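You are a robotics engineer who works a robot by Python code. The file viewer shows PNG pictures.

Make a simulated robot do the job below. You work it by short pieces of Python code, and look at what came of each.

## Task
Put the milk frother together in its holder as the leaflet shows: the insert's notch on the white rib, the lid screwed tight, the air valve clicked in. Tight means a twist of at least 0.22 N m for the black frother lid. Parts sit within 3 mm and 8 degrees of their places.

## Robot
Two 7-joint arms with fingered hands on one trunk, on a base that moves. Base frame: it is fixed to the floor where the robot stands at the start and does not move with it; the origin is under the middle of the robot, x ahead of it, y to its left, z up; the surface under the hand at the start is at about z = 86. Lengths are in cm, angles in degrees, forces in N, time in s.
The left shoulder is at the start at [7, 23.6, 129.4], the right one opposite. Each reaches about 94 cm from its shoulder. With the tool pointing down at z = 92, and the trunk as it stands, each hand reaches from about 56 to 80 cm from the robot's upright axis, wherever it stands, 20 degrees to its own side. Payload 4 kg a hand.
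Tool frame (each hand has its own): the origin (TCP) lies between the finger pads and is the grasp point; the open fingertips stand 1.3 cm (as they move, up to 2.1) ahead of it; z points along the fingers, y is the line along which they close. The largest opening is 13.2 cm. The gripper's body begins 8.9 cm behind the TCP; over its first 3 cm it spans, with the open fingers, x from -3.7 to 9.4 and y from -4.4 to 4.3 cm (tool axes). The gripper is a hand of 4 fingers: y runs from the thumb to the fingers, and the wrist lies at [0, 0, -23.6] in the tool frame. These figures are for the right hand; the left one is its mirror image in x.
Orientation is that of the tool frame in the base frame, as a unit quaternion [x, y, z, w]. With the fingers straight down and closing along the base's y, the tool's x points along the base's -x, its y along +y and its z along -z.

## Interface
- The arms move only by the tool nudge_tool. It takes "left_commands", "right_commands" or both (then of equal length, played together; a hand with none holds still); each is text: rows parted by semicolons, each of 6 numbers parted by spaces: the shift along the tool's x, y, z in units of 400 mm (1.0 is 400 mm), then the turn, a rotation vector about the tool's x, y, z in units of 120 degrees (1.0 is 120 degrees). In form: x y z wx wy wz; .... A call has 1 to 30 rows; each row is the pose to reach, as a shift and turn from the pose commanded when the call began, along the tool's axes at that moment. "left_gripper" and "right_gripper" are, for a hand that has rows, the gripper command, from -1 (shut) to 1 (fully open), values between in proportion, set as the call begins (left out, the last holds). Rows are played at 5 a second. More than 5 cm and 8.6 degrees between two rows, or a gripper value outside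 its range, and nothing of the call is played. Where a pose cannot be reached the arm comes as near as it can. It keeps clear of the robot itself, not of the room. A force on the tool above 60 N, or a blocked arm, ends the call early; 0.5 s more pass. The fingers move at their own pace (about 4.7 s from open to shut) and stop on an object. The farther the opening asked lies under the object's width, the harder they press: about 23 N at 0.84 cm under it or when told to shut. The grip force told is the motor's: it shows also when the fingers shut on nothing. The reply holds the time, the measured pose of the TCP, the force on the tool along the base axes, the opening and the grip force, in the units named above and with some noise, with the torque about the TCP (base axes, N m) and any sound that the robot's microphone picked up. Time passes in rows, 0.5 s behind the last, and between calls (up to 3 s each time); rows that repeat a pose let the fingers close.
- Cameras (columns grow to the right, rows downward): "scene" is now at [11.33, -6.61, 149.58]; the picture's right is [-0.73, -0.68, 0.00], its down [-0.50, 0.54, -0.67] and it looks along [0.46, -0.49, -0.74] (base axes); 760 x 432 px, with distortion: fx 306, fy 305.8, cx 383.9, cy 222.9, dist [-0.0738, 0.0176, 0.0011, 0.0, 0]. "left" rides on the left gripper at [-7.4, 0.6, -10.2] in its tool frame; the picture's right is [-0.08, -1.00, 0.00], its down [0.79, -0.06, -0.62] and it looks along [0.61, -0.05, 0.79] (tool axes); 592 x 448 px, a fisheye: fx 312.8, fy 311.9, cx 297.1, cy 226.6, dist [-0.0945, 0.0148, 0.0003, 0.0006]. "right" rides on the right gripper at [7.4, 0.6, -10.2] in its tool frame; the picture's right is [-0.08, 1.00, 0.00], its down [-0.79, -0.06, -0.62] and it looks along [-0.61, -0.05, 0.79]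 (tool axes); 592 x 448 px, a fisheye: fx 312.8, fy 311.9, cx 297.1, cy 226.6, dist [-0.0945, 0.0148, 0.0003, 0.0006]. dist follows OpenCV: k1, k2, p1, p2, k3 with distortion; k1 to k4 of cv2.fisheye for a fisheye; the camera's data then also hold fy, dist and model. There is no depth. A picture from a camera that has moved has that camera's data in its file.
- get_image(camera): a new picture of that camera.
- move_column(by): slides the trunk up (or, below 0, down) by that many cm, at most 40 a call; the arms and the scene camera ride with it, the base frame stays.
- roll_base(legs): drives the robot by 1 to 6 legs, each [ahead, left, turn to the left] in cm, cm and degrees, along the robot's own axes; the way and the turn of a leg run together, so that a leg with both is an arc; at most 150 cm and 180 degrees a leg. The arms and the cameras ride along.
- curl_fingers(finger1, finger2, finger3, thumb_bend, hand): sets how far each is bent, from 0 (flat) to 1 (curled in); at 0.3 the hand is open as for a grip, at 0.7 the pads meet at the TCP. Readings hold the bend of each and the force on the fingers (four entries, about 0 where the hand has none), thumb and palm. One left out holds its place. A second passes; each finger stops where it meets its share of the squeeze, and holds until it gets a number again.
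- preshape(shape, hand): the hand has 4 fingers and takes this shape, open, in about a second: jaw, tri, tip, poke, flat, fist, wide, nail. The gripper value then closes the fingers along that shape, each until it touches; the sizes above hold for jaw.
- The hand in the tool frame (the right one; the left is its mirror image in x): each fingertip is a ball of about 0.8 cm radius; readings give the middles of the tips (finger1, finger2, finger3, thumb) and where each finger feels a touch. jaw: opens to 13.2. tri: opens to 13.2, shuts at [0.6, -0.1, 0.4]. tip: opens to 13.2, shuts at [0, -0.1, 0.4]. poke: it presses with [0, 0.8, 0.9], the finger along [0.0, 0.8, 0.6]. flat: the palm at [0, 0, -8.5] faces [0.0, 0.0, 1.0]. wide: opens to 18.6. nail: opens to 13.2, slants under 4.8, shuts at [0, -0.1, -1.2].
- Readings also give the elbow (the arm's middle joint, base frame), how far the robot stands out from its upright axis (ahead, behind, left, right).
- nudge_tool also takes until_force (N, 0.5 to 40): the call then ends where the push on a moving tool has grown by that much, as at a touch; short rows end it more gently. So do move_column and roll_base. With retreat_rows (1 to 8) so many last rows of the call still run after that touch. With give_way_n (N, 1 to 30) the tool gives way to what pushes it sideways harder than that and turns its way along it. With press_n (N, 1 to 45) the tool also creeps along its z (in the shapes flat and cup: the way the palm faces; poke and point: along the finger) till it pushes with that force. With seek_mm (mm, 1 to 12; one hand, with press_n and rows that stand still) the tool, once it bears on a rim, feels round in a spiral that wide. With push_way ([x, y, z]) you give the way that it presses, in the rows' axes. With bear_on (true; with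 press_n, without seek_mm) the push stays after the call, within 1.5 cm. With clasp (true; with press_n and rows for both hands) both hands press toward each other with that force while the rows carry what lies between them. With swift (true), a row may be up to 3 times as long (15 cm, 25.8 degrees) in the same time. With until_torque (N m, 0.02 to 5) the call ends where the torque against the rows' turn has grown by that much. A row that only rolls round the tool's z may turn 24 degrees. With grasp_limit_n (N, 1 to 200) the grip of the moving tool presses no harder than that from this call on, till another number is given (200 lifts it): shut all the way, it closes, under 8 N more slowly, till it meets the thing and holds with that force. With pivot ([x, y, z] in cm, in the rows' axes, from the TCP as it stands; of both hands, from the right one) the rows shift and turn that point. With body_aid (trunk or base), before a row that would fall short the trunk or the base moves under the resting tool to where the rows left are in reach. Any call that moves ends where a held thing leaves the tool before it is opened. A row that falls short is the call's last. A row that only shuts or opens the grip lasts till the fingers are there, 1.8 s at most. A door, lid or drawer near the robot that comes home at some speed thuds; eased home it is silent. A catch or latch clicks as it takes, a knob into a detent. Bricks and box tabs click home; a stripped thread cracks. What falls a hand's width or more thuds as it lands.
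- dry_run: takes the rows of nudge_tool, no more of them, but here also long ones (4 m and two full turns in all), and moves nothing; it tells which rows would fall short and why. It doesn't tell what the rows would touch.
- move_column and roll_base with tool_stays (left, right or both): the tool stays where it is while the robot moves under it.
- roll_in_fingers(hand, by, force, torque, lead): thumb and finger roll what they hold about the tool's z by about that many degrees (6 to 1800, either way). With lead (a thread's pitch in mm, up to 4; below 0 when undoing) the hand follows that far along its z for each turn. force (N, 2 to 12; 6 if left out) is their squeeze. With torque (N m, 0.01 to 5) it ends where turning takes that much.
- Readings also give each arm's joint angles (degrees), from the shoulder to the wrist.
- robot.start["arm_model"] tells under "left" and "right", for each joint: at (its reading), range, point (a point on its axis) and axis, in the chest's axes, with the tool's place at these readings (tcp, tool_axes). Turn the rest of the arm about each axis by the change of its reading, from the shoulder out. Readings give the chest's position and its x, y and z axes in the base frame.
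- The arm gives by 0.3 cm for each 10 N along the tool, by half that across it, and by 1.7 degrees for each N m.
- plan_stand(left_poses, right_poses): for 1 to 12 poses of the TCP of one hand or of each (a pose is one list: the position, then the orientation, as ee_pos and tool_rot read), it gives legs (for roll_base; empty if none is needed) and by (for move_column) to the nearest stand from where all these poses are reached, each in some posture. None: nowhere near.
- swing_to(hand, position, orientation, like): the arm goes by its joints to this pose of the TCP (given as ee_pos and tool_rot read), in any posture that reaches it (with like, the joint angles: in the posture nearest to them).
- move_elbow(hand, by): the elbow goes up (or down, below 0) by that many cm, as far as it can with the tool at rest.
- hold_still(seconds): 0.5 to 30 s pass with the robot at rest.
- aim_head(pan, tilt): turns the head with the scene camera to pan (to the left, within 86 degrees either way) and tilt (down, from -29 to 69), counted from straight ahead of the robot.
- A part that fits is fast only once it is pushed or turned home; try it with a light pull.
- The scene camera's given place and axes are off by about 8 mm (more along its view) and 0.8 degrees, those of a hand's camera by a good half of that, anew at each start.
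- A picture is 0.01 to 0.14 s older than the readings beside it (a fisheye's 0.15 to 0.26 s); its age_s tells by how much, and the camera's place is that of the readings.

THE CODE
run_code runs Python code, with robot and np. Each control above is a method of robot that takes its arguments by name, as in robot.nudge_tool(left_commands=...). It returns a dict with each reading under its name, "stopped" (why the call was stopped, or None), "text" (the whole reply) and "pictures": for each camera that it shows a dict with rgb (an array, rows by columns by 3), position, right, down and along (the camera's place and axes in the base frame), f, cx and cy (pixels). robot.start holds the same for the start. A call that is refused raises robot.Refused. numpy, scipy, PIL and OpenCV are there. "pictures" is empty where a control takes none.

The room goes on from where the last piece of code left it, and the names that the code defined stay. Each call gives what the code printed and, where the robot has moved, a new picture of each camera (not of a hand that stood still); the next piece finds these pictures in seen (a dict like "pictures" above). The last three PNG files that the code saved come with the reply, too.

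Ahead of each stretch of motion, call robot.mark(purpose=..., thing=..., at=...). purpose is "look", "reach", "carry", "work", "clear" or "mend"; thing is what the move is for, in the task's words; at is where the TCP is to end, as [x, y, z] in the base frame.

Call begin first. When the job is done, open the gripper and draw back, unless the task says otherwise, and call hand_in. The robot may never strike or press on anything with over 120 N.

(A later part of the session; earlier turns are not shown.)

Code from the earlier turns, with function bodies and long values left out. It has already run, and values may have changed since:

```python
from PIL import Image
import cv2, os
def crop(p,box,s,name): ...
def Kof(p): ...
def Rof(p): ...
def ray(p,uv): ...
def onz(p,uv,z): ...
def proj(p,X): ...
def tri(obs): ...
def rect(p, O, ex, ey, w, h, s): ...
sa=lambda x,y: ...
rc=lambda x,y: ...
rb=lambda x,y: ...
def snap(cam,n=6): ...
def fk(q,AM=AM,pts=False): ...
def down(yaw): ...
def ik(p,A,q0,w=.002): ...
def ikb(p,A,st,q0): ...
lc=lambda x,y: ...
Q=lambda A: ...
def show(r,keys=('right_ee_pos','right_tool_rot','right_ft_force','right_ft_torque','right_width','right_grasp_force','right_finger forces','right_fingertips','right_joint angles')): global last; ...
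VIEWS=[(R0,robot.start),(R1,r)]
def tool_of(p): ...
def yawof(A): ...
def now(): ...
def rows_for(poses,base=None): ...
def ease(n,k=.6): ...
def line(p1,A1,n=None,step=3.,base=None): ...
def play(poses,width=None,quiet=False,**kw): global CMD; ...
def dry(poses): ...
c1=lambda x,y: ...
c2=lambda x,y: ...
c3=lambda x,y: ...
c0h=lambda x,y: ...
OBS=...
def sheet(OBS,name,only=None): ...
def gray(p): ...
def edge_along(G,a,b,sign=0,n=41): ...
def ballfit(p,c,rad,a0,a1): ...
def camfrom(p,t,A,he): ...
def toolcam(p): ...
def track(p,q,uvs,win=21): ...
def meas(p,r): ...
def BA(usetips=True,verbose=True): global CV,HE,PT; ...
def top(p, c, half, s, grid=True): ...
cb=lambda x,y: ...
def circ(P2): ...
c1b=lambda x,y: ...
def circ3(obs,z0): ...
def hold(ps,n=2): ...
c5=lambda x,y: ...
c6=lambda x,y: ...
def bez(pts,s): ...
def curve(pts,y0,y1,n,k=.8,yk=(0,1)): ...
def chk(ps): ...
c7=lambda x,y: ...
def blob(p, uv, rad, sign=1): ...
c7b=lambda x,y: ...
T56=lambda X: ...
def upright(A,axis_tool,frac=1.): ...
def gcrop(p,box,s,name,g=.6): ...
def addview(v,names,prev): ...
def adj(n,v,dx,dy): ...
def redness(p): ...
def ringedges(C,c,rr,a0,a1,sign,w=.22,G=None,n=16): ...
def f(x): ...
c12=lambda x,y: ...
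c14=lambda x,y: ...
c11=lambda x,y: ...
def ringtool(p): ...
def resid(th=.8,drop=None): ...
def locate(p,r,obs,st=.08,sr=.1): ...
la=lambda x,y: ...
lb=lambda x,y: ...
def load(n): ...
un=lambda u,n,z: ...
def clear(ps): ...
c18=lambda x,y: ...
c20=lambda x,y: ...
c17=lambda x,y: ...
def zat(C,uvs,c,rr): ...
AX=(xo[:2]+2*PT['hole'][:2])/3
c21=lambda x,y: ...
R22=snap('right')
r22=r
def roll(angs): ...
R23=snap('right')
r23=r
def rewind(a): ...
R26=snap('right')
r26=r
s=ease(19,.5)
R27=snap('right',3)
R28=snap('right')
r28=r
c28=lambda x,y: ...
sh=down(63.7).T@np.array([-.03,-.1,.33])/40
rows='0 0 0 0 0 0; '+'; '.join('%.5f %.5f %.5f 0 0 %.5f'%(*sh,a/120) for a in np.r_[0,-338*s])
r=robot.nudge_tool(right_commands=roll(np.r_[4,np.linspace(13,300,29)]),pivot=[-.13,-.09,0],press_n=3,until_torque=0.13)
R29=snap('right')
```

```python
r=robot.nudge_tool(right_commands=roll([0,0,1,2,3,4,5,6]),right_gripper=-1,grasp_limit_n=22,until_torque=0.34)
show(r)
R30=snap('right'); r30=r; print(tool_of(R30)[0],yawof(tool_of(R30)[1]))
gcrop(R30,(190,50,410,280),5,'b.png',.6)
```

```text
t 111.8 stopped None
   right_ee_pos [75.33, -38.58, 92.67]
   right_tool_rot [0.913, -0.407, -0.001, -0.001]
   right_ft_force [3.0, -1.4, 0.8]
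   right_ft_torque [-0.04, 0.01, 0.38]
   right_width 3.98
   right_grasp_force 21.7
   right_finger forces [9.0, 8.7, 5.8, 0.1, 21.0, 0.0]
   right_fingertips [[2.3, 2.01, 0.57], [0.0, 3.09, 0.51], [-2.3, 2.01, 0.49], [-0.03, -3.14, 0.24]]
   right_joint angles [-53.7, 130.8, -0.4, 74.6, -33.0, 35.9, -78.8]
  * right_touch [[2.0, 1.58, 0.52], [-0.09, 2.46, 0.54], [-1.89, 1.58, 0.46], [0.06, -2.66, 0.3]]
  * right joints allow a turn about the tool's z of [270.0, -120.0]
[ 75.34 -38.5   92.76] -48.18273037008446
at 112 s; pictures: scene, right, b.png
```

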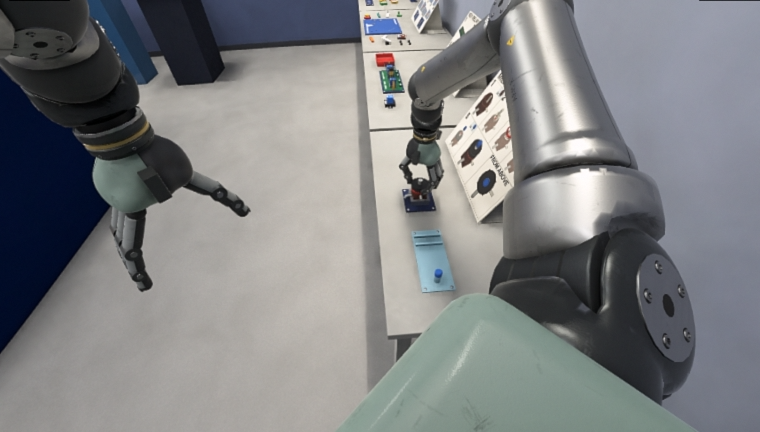

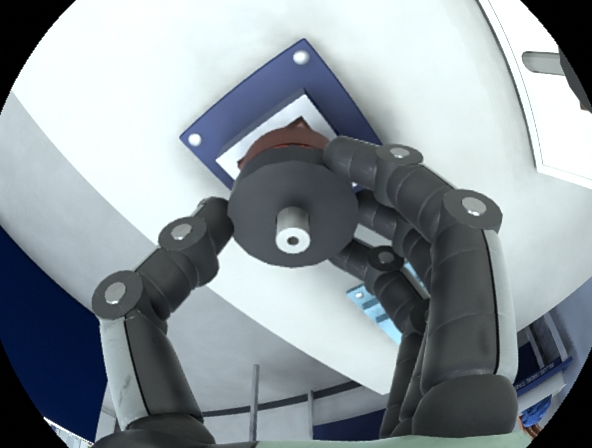

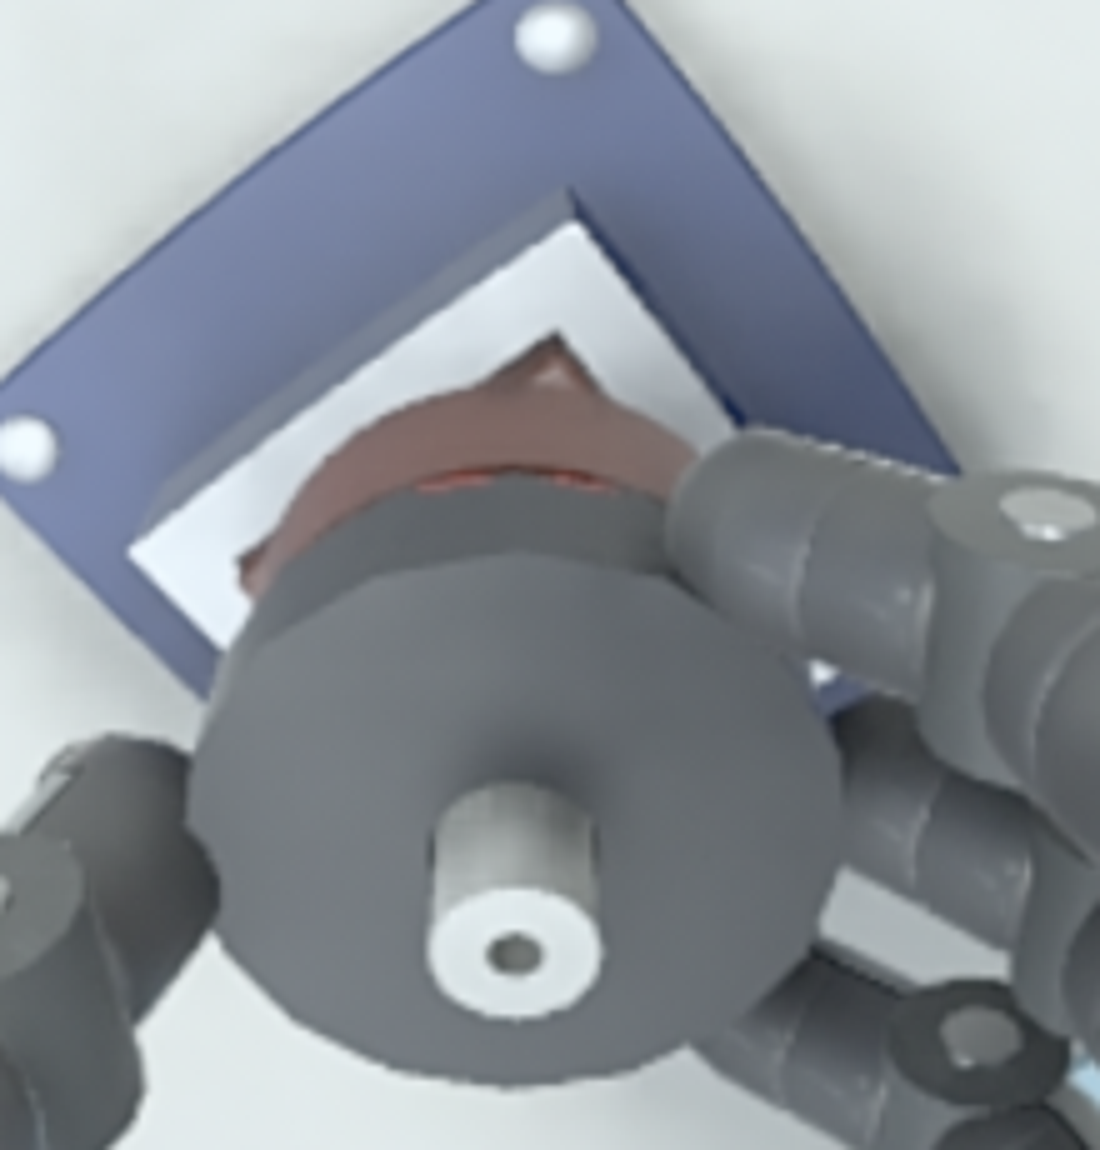

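```python
print([l for l in r['text'].split('\n') if not l.startswith(('left','right'))])
o=[]
for v in (2,4,6):
    C=CV[v]; u=proj(C,[47.7,-31.1,89])[0]; x0,y0=int(u[0])-24,int(u[1])-36
    x0=min(x0,592-48); print(v,x0,y0)
    im=(255*(C['rgbf'][y0:y0+72,x0:x0+48]/255)**.8).astype(np.uint8); o.append(cv2.resize(im,None,fx=10,fy=10,interpolation=cv2.INTER_CUBIC))
Image.fromarray(np.hstack(o)).save('a.png')
gcrop(R28,(505,250,592,410),6,'b.png',1.6)
```

```text
['t: 111.8', 'trunk travel left (down, up): [-77.2, 16.8]', 'robot x, y, heading: [2.27, -6.35, 27.3]', 'stands out: [58.1, 28.8, 29.7, 72.5]', 'chest position: [2.45, -6.38, 129.15]', 'chest axes: [[0.8887, 0.4584, -0.0034], [-0.4584, 0.8887, 0.0024], [0.0042, -0.0006, 1.0]]', 'head pan, tilt: [-47.0, 47.4]']
2 325 139
4 232 181
6 544 113
at 112 s; pictures: a.png, b.png
```

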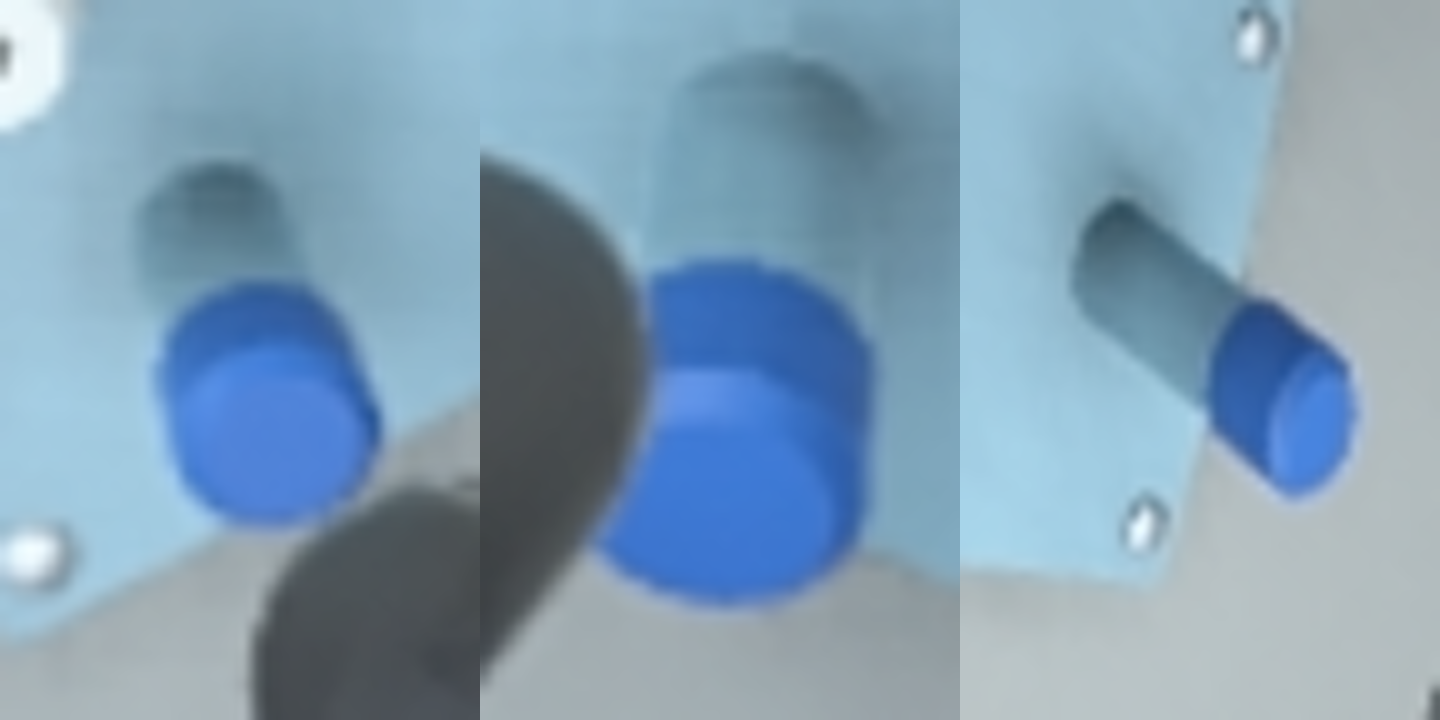

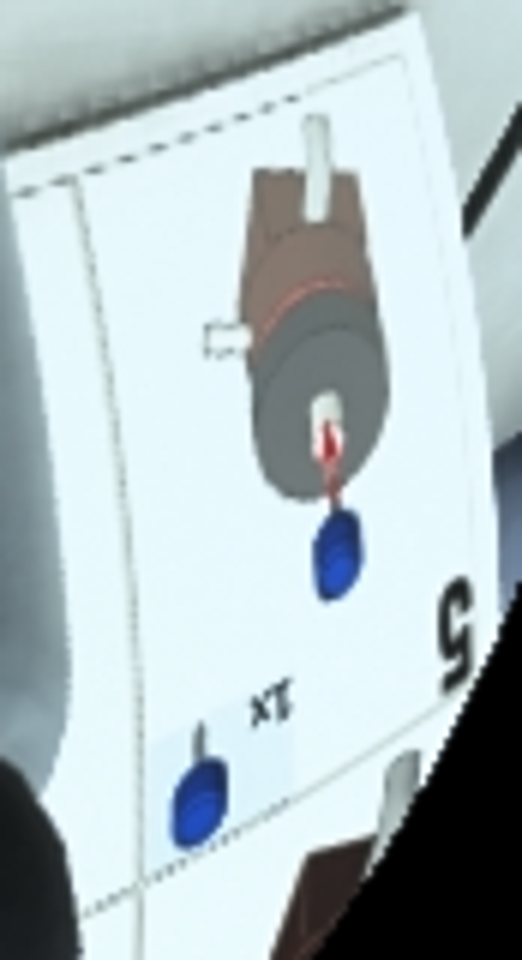

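```python
v2=lambda x,y:(325+x/10-.5,139+y/10-.5);v4=lambda x,y:(232+(x-480)/10-.5,181+y/10-.5);v6=lambda x,y:(544+(x-960)/10-.5,113+y/10-.5)
tpv=[(CV[2],[v2(*u) for u in [(275,527),(215,505),(340,500),(362,450),(200,440),(280,376)]]),(CV[4],[v4(*u) for u in [(725,606),(650,585),(800,580),(833,515),(800,450),(725,422)]]),(CV[6],[v6(*u) for u in [(1358,415),(1340,468),(1300,492),(1283,445),(1305,385),(1340,372)]])]
print('top',*circ3(tpv,90.4))
btv=[(CV[2],[v2(*u) for u in [(170,335),(210,293),(260,280),(310,295)]]),(CV[4],[v4(*u) for u in [(660,275),(735,258),(800,272),(850,315)]]),(CV[6],[v6(*u) for u in [(1210,385),(1220,335),(1245,305)]])]
print('bottom',*circ3(btv,89.1))
xt,_=circ3(tpv,90.4)
for rr in (.65,.7,.75): print(rr,[zat(C,e,xt[:2],rr) for C,e in btv],zat(CV[4],[v4(730,366)],xt[:2],rr),zat(CV[6],[v6(1270,425)],xt[:2],rr))
print('width',np.linalg.norm(np.subtract(*onz(CV[2],[v2(160,440),v2(378,410)],90.1))))
```

```text
top [ 47.65 -31.15  90.33   0.72] 0.31
bottom [ 47.74 -31.18  89.09   0.87] 0.31
0.65 [array([88.28, 88.5 , 88.44, 87.99]), array([88.53, 88.63, 88.56, 88.21]), array([88.88, 88.86, 88.78])] [89.74] [89.96]
0.7 [array([88.51, 88.59, 88.54, 88.09]), array([88.66, 88.7 , 88.64, 88.3 ]), array([88.92, 88.9 , 88.86])] [89.81] [90.]
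0.75 [array([88.69, 88.69, 88.64, 88.47]), array([88.77, 88.77, 88.72, 88.59]), array([88.97, 88.93, 88.92])] [89.87] [90.04]
width 1.8603799958995408
at 112 s; pictures: none, as the robot has not moved
```

```python
robot.mark(purpose='clear',thing='black frother lid',at=[75.0,-38.4,97.0])
r=robot.preshape(shape='tip',hand='right'); show(r,('right_ee_pos','right_tool_rot','right_width','right_ft_force','right_ft_torque'))
R31=snap('right'); r31=r; gcrop(R31,(170,40,410,280),4,'a.png',.7)
assert r['right_width']>8
CMD=list(meas(R31,r31))
robot.mark(purpose='reach',thing='air valve',at=[47.68,-31.16,90.1])
ps=hold(curve([CMD[0],CMD[0]+[0,0,8],[68,-36.5,100],[47.68,-31.16,98],[47.68,-31.16,91.2]],yawof(CMD[1]),-50,16,k=.8))
chk(ps)
r=play(ps,width=3.2,grasp_limit_n=12)
R32=snap('right'); r32=r; gcrop(R32,(190,110,410,290),5,'b.png',.8)
```

```text
t 112.7 stopped None
   right_ee_pos [75.28, -38.63, 92.63]
   right_tool_rot [0.912, -0.411, -0.001, -0.001]
   right_width 12.56
   right_ft_force [-0.6, -0.6, -0.2]
   right_ft_torque [0.02, 0.0, 0.01]
max step 3.88 0.22 18
every row is in reach
right fingertips at the last pose, as now bent (base frame): [[42.0, -38.9, 91.7], [42.3, -35.7, 90.5], [38.7, -35.7, 92.0], [53.3, -26.5, 90.6]]
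t 116.5 stopped None
   right_ee_pos [47.68, -31.08, 91.21]
   right_tool_rot [0.906, -0.424, 0.001, 0.003]
   right_ft_force [-0.3, -0.1, -0.5]
   right_ft_torque [0.0, 0.05, 0.03]
   right_width 3.15
   right_grasp_force 0.0
   right_finger forces [0.1, 0.1, 0.0, 0.1, 0.0, 0.0]
   right_fingertips [[2.25, 10.34, -1.2], [0.07, 2.32, 0.48], [-2.31, 10.36, -1.11], [0.03, -2.56, 0.41]]
   right_joint angles [-16.7, 119.4, -21.9, 135.1, -42.2, -4.8, -60.9]
  * left_mean force [0.12, -0.08, 0.16]
  * right_mean force [0.08, 0.27, -0.3]
  * right joints allow a turn about the tool's z of [230.0, -110.0]
  tool(cam) [ 47.56 -31.07  91.29] -50.12 [-0.11 -0.17] cmd [ 47.68 -31.16  91.2 ] -50.0
at 117 s; pictures: scene, right, a.png, b.png
```

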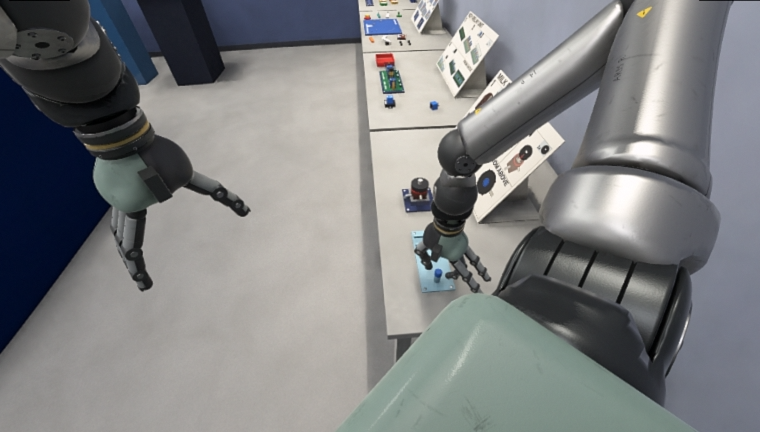

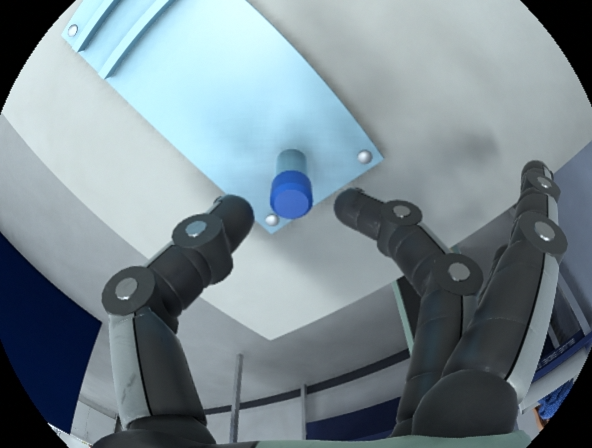

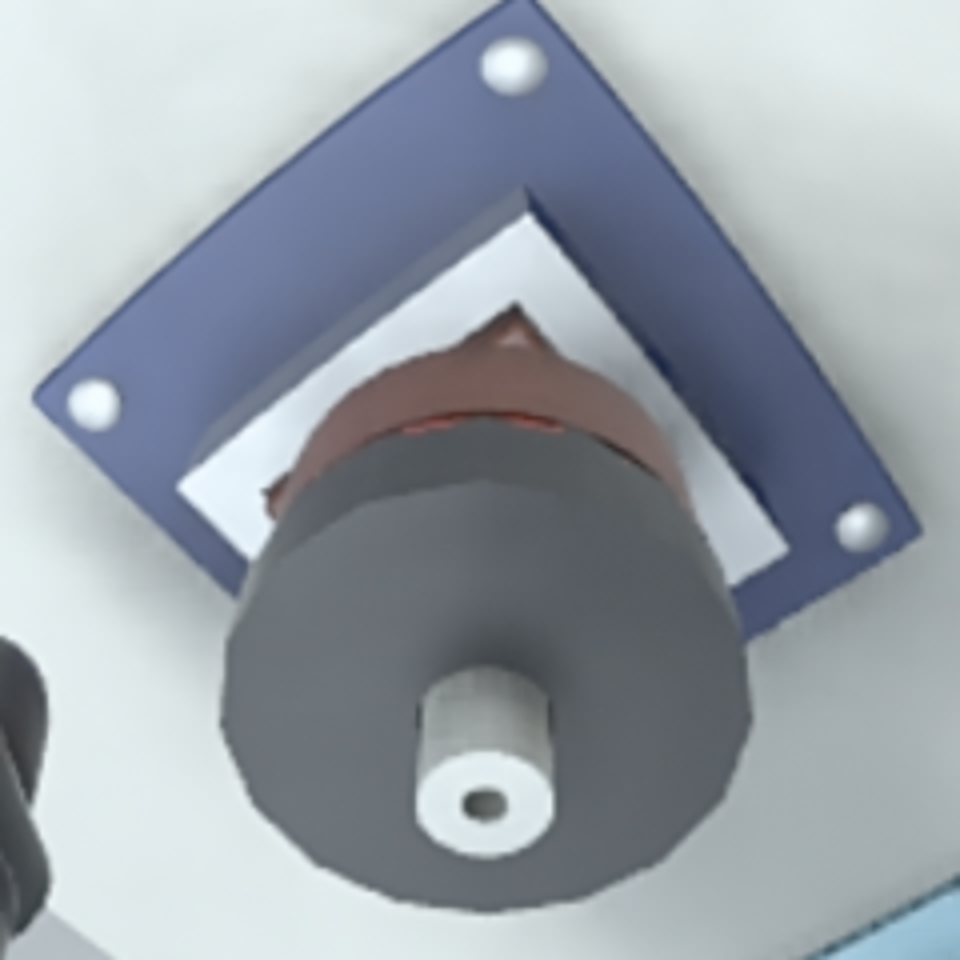

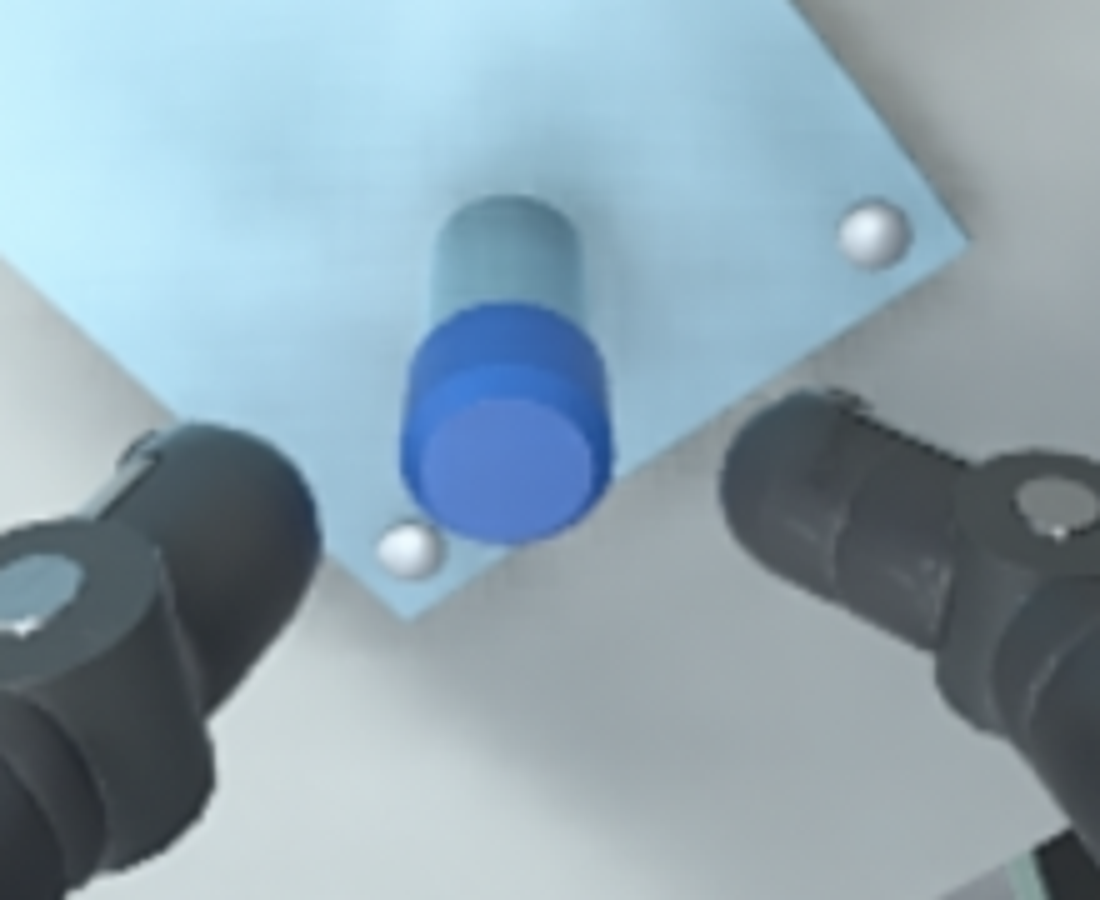

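```python
c31=lambda x,y:(170+x/4-.5,40+y/4-.5);c32=lambda x,y:(190+x/5-.5,110+y/5-.5)
VIEWS.append((R31,r31));VIEWS.append((R32,r32)); print(len(VIEWS))
OBS['hc'][16]=c31(514,66);OBS['hd'][16]=c31(95,404);OBS['ha'][16]=c31(861,527);OBS['fc'][16]=c31(529,211);OBS['fa'][16]=c31(793,548)
OBS['ta'][17]=c32(874,234);OBS['tb'][17]=c32(411,550);OBS['ca'][17]=c32(974,241);OBS['td'][17]=(72.5,30.5);OBS['tab1'][17]=(271,340)
sheet(OBS,'a.png',only=[16,17])
BA(verbose=False);resid()
tp17=[c32(*u) for u in [(506,543),(450,524),(562,524),(420,470),(592,470),(506,397),(450,414),(562,414)]]
tpv=[(CV[v],e) for v,(_,e) in zip((2,4,6),tpv)]+[(CV[17],tp17)]
xt,sd=circ3(tpv,90.4); print('top',xt,sd, onz(CV[17],c32(506,471),xt[2]))
print('edges z',zat(CV[17],[c32(508,302),c32(507,363)],xt[:2],.9),'post',onz(CV[17],c32(508,194),PT['ca'][2]))
print(CV[17]['t'],'hole now',onz(CV[16],c31(485,803),PT['hole'][2]),PT['hole'])
```

```text
18
HE [-0.17 -0.01  0.4   0.04  0.59  0.29] sd [0.03 0.02 0.05 0.07 0.07 0.07] cost 169.2 dof 203
top [ 47.73 -31.15  90.39   0.72] 0.41 [ 47.74 -31.16  90.39]
edges z [89.06 90.14] post [ 48.17 -31.79  86.39]
[ 47.59 -31.1   91.24] hole now [ 75.33 -38.55  94.04] [ 75.32 -38.61  94.04]
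at 117 s; pictures: a.png
```

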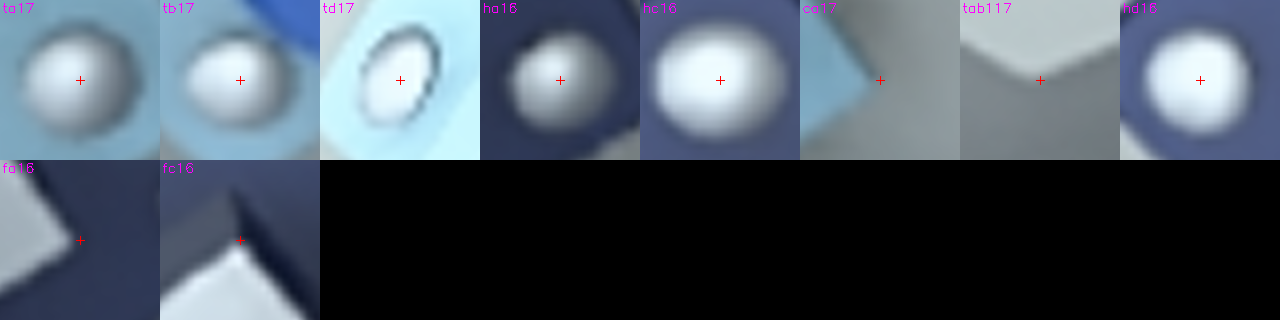

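```python
CMD=[CV[17]['t'].copy(),CV[17]['A'].copy()]
Ag=down(-50); g=np.r_[xt[:2],90.05]-Ag@np.array([.03,.02,0])
r=play(hold(line(g,Ag,n=3),1),width=2.4)
R33=snap('right'); r33=r
r=play([tuple(CMD)]*3,width=0,grasp_limit_n=12)
R34=snap('right'); r34=r
gcrop(R33,(240,135,350,255),8,'a.png',.8);gcrop(R34,(240,135,350,255),8,'b.png',.8)
```

```text
t 117.4 stopped None
   right_ee_pos [47.84, -31.23, 89.94]
   right_tool_rot [0.906, -0.423, 0.0, -0.002]
   right_ft_force [-0.4, 0.6, -0.1]
   right_ft_torque [0.0, 0.0, -0.01]
   right_width 2.28
   right_grasp_force 0.0
   right_finger forces [0.0, 0.1, 0.1, 0.0, 0.0, 0.1]
   right_fingertips [[2.31, 10.19, -1.11], [0.0, 1.86, 0.49], [-2.31, 10.17, -1.22], [0.0, -2.18, 0.31]]
   right_joint angles [-18.4, 117.6, -21.5, 133.8, -41.8, -6.0, -62.3]
  * right joints allow a turn about the tool's z of [230.0, -110.0]
  tool(cam) [ 47.79 -31.05  90.11] -50.04 [0.11 0.18] cmd [ 47.72 -31.12  90.05] -50.0
t 119.1 stopped None
   right_ee_pos [47.85, -31.2, 89.94]
   right_tool_rot [0.906, -0.423, 0.0, -0.002]
   right_ft_force [-1.1, 0.0, 0.1]
   right_ft_torque [-0.03, -0.01, 0.06]
   right_width 1.37
   right_grasp_force 12.2
   right_finger forces [0.0, 11.0, 0.0, 0.0, 10.4, 0.0]
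   right_fingertips [[2.3, 8.91, -0.12], [-0.05, 1.54, 0.54], [-2.3, 8.58, -0.01], [-0.03, -1.59, 0.31]]
   right_joint angles [-18.5, 117.6, -21.4, 133.8, -41.8, -6.0, -62.2]
  * left_mean force [-0.06, 0.19, -0.21]
  * right_mean force [-0.04, -0.16, 0.15]
  * right_touch [None, [0.01, 0.95, 0.44], None, [0.06, -0.92, 0.32]]
  * right joints allow a turn about the tool's z of [230.0, -110.0]
  tool(cam) [ 47.81 -31.01  90.12] -50.04 [0.11 0.18] cmd [ 47.72 -31.12  90.05] -50.0
at 119 s; pictures: scene, right, a.png, b.png
```

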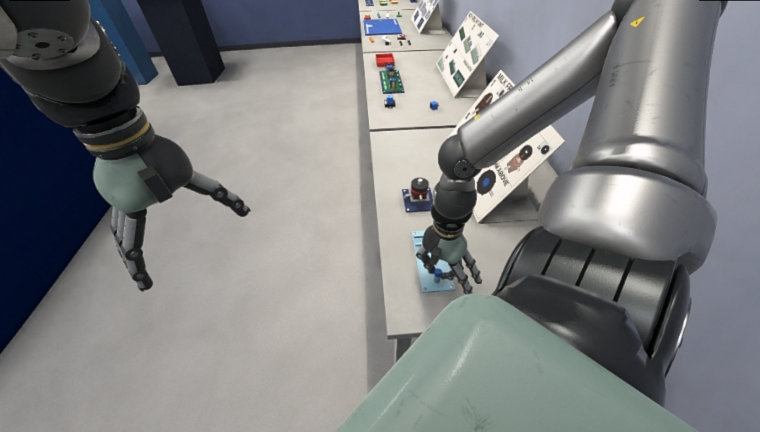

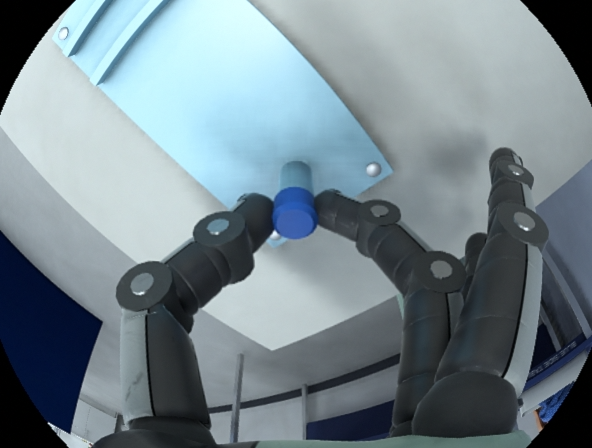

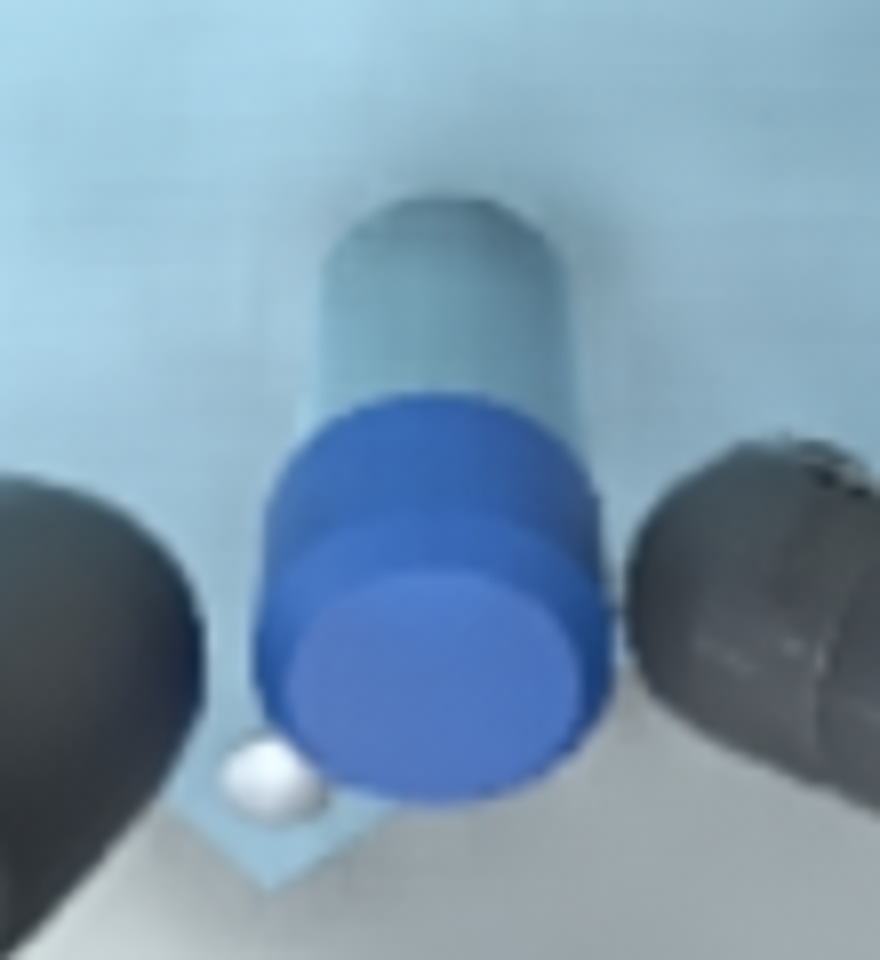

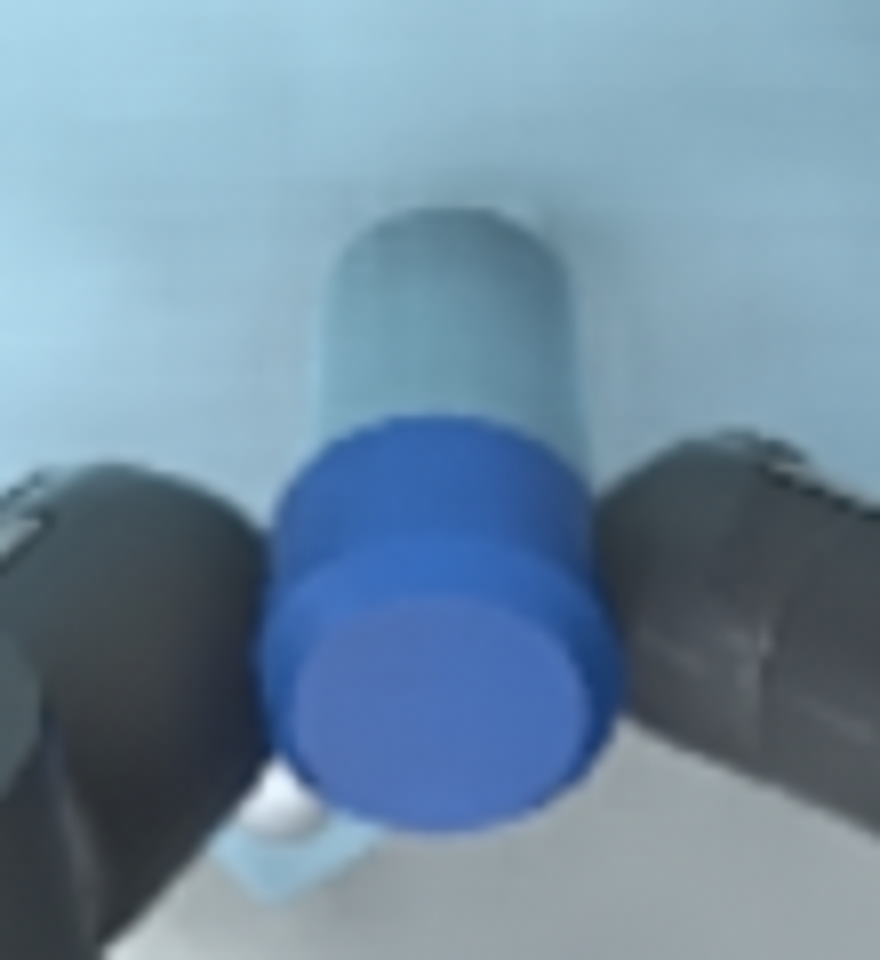

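```python
c34=lambda x,y:(240+x/8-.5,135+y/8-.5)
C34=locate(R34,r34,{'ta':track(R32,R34,[OBS['ta'][17]],21)[0],'tb':c34(283,797),'td':(63.5,33.5),'tab1':(273,350.5)})
VT=C34['A'].T@(onz(C34,c34(441,713),xt[2])-C34['t']); print('top in tool',VT,C34['A'].T@(xt[:3]-C34['t']),C34['t'])
HOLE=np.array([75.33,-38.56,94.04])
robot.mark(purpose='carry',thing='air valve',at=[HOLE[0],HOLE[1],95.0])
CMD=[C34['t'].copy(),C34['A'].copy()]
Ag=down(-50); goal=np.r_[(HOLE-Ag@VT)[:2],98.1]
p0=CMD[0]
ps=[(p0+[0,0,z],CMD[1]) for z in (.3,.9,1.8,2.9)]
pts=[p0+[0,0,2.9],p0+[0,0,9],[66,-36,102],goal+[0,0,3],goal]
tt=np.arange(1,16)/15; ps=hold(ps+[(bez(pts,s_),Ag) for s_ in .75*tt+1.1*tt**2-.85*tt**3])
chk(ps)
r=play(ps)
R35=snap('right'); r35=r
gcrop(R35,(240,135,350,255),8,'a.png',.7); gcrop(R35,(190,30,410,260),5,'b.png',.7)
```

```text
locate [-0.06  0.01  0.1  -0.26 -0.05 -0.22] max res px 25.54754684434937
top in tool [-0.05  0.06 -0.26] [ 0.02  0.07 -0.26] [ 47.77 -31.09  90.13]
max step 3.59 0.32 21
every row is in reach
right fingertips at the last pose, as now bent (base frame): [[70.3, -46.0, 98.0], [74.5, -39.4, 97.4], [67.6, -42.3, 97.9], [76.8, -37.4, 97.6]]
t 123.5 stopped None
   right_ee_pos [75.74, -38.51, 97.78]
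   right_tool_rot [0.908, -0.419, 0.0, -0.002]
   right_ft_force [-0.1, 0.0, 0.0]
   right_ft_torque [-0.02, 0.03, -0.01]
   right_width 1.38
   right_grasp_force 11.9
   right_finger forces [0.0, 10.8, 0.0, 0.0, 10.8, 0.0]
   right_fingertips [[2.32, 7.75, 0.4], [-0.05, 1.54, 0.54], [-2.31, 7.78, 0.36], [-0.03, -1.59, 0.31]]
   right_joint angles [-46.2, 131.9, -2.7, 75.9, -37.8, 38.9, -79.7]
  * left_mean force [-0.07, 0.4, -0.07]
  * right_mean force [0.06, 0.1, -0.19]
  * right_touch [None, [0.0, 0.96, 0.5], None, [-0.01, -0.87, 0.32]]
  * right joints allow a turn about the tool's z of [270.0, -120.0]
  tool(cam) [ 75.52 -38.42  98.01] -49.44 [0.06 0.38] cmd [ 75.41 -38.56  98.1 ] -50.0
at 124 s; pictures: scene, right, a.png, b.png
```

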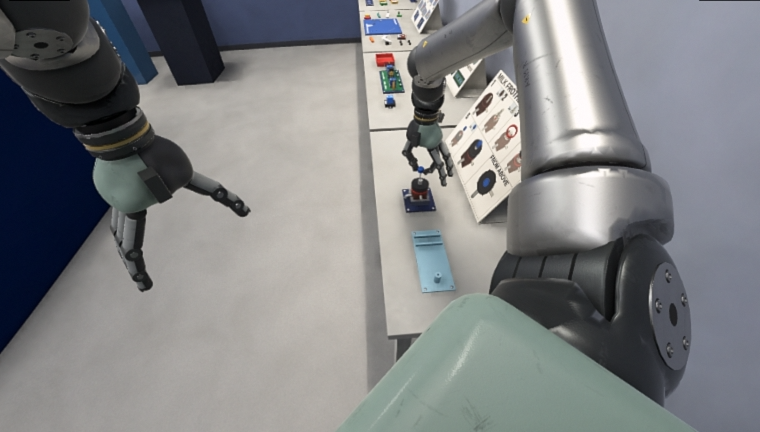

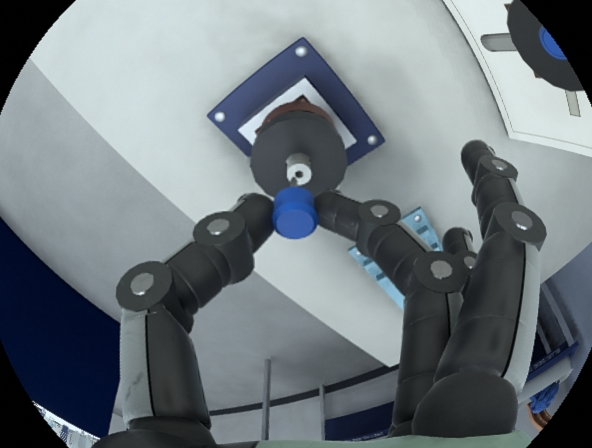

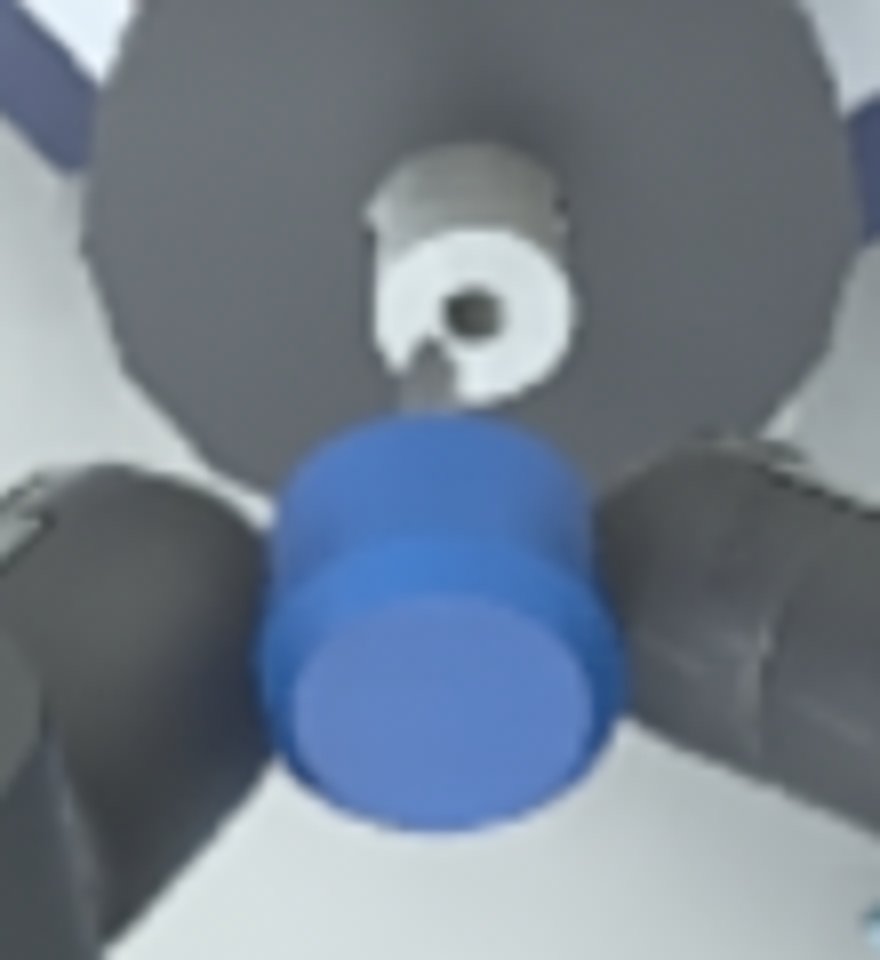

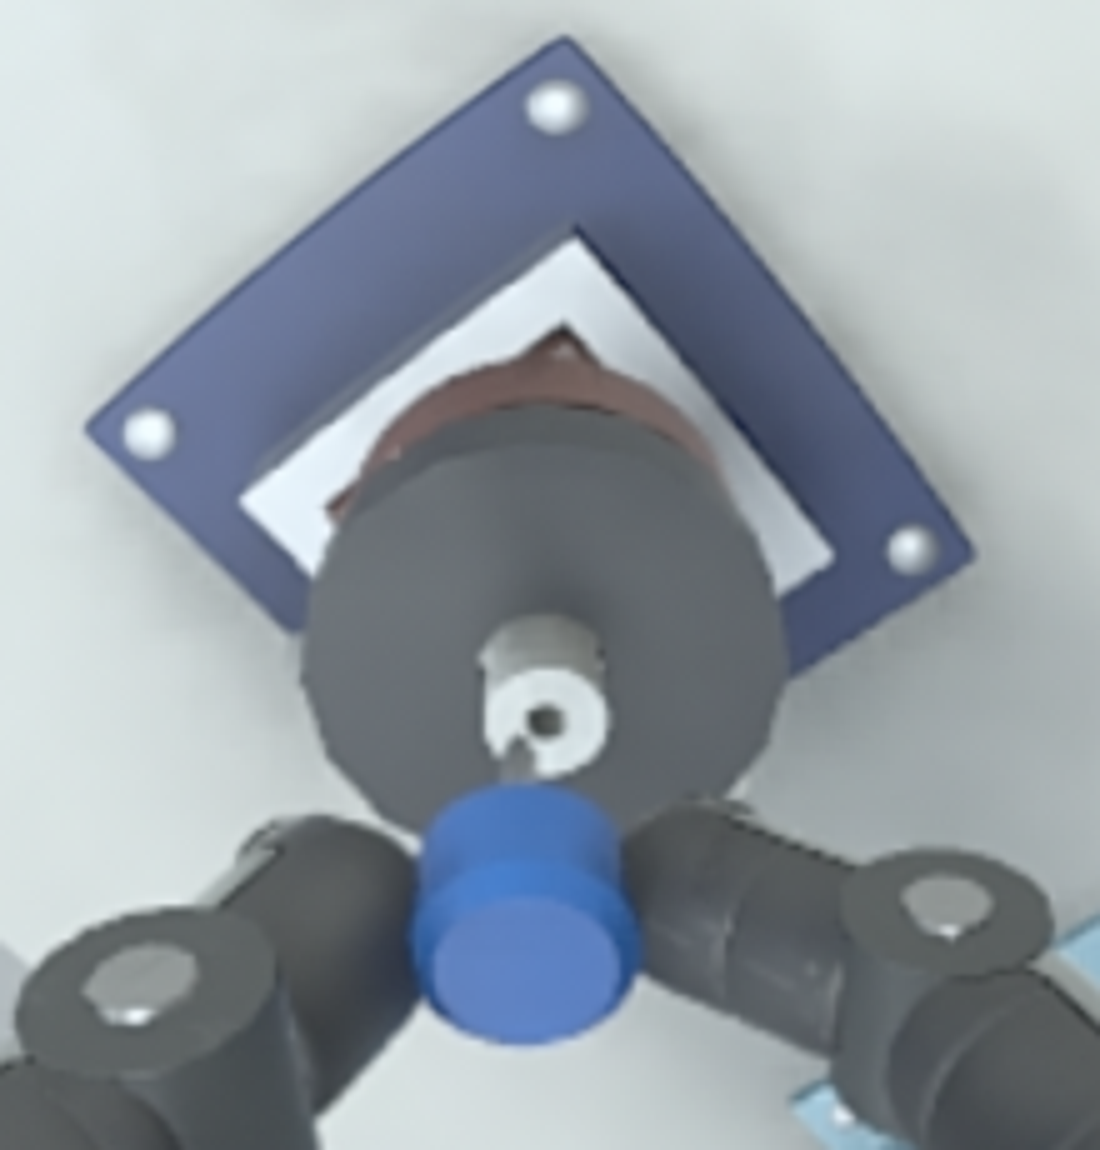

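```python
C34=locate(R34,r34,{'ta':(373.3,169.7),'tb':c34(283,797),'td':(63.5,33.5),'tab1':(273,350.5)})
VT=C34['A'].T@(onz(C34,c34(441,713),xt[2])-C34['t']); print('top in tool',VT,'post axis in tool',C34['A'].T@(np.r_[xt[:2],87]-C34['t']))
c35=lambda x,y:(190+x/5-.5,30+y/5-.5)
C35=locate(R35,r35,{'hc':c35(556,107),'hd':c35(150,434),'ha':c35(914,549),'fc':c35(576,236)})
print(C35['t'],'hole',tri([(C35,c34(473,313)),(CV[16],c31(485,803))]),onz(C35,c34(473,313),94.04))
ct=toolcam(R35)
for z in (2.8,3,3.2,3.4,3.6): print(z,onz(ct,c34(432,342),z))
print('hole in tool',C35['A'].T@(onz(C35,c34(473,313),94.04)-C35['t']))
```

```text
locate [ 0.02 -0.02  0.02 -0.01 -0.02 -0.02] max res px 0.1423875746367571
top in tool [ 0.    0.06 -0.34] post axis in tool [-0.06  0.13  3.05]
locate [-0.04 -0.02 -0.02 -0.01  0.02 -0.13] max res px 0.2778109131421047
[ 75.6  -38.49  97.88] hole (array([ 75.37, -38.62,  94.13]), [array([-0.1, -0. ]), array([0.1, 0. ])]) [ 75.34 -38.58  94.04]
2.8 [0.3  0.05 2.8 ]
3 [0.19 0.04 3.  ]
3.2 [0.08 0.03 3.2 ]
3.4 [-0.03  0.02  3.4 ]
3.6 [-0.14  0.01  3.6 ]
hole in tool [-0.08  0.27  3.84]
at 124 s; pictures: none, as the robot has not moved
```

```python
CMD=[C35['t'].copy(),C35['A'].copy()];A0=CMD[1]
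p0=CMD[0]+A0@np.array([-.05,.24,0])
r=play([(p0-[0,0,z],A0) for z in (0,.1,.3,.55,.85,1.2,1.55,1.9,2.2,2.45,2.65,2.8,2.95)],until_force=3)
R36=snap('right'); r36=r
gcrop(R36,(190,50,410,280),5,'b.png',.7)
```

```text
t 125.8 stopped stopped in row 9 (right hand): the force on the tool changed by as much as was asked; the commanded pose now lies on the row's line, as far along as the tool got
   right_ee_pos [75.34, -38.49, 96.31]
   right_tool_rot [0.908, -0.419, 0.0, -0.002]
   right_ft_force [0.2, -0.3, 0.9]
   right_ft_torque [0.0, 0.02, 0.0]
   right_width 1.38
   right_grasp_force 11.5
   right_finger forces [0.0, 11.5, 0.0, 0.0, 11.3, 0.0]
   right_fingertips [[2.32, 7.75, 0.4], [-0.05, 1.54, 0.54], [-2.31, 7.78, 0.36], [0.01, -1.5, 0.25]]
   right_joint angles [-47.7, 131.3, -2.1, 76.4, -36.7, 37.5, -79.0]
  * right_touch [None, [-0.01, 0.92, 0.5], None, [0.02, -0.92, 0.36]]
  * right joints allow a turn about the tool's z of [270.0, -120.0]
  * stopped in row 9 (right hand) the force on the tool changed by as much as was asked; the commanded pose now lies on the row's line, as far along as the tool got
  tool(cam) [ 75.28 -38.45  96.3 ] -49.59 [0.02 0.32] cmd [ 75.38 -38.6   94.93] -49.62
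at 126 s; pictures: scene, right, b.png
```

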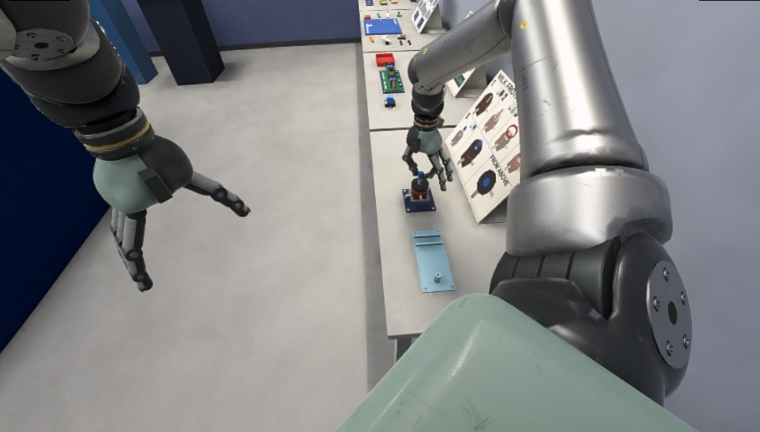

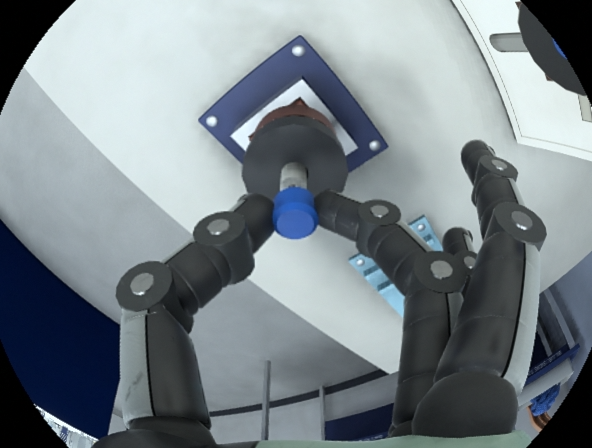

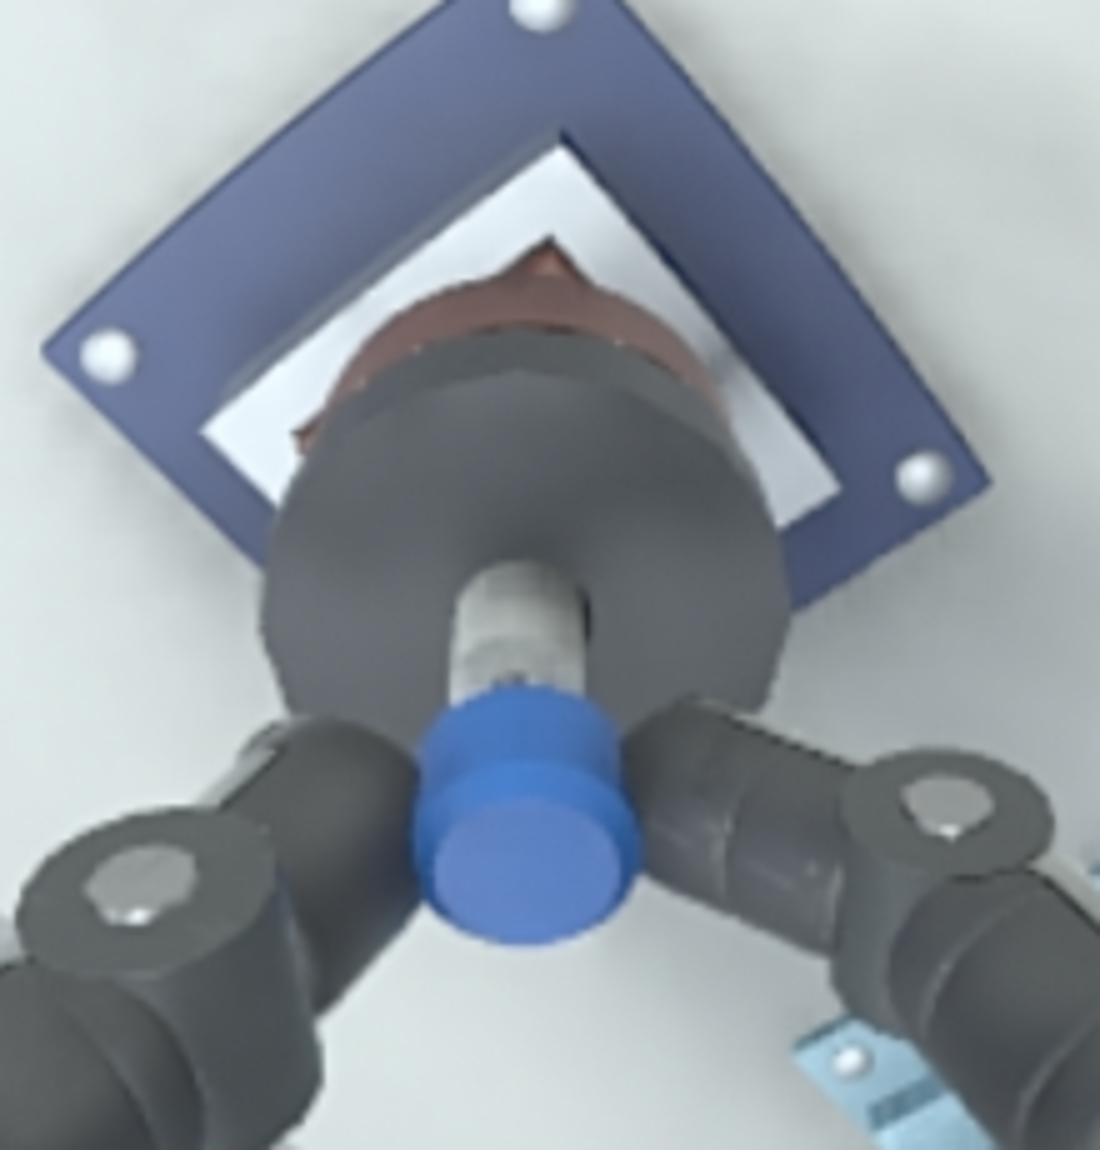

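```python
C36=locate(R36,r36,{'hc':c28(541,3),'hd':c28(109,356),'ha':c28(925,477),'fc':c28(561,144),'tc':c28(851,1060)})
print(C36['t'],'hole in tool',C36['A'].T@(np.array([75.34,-38.58,94.04])-C36['t']),C36['A'].T@(np.array([75.34,-38.58,96.6])-C36['t']),'valve top',onz(toolcam(R36),c28(526,871),-.34))
gcrop(R36,(260,145,330,215),14,'a.png',.9)
print('tube edges',onz(toolcam(R36),[c28(451,685),c28(585,685)],2.27))
```

```text
locate [-0.02 -0.01  0.02 -0.01 -0.05  0.14] max res px 60.672457457847145
[ 75.3  -38.48  96.32] hole in tool [0.11 0.04 2.28] [ 0.1   0.03 -0.28] valve top [ 0.    0.06 -0.34]
tube edges [[ 0.17 -0.59  2.27]
 [ 0.07  0.61  2.27]]
at 126 s; pictures: a.png
```

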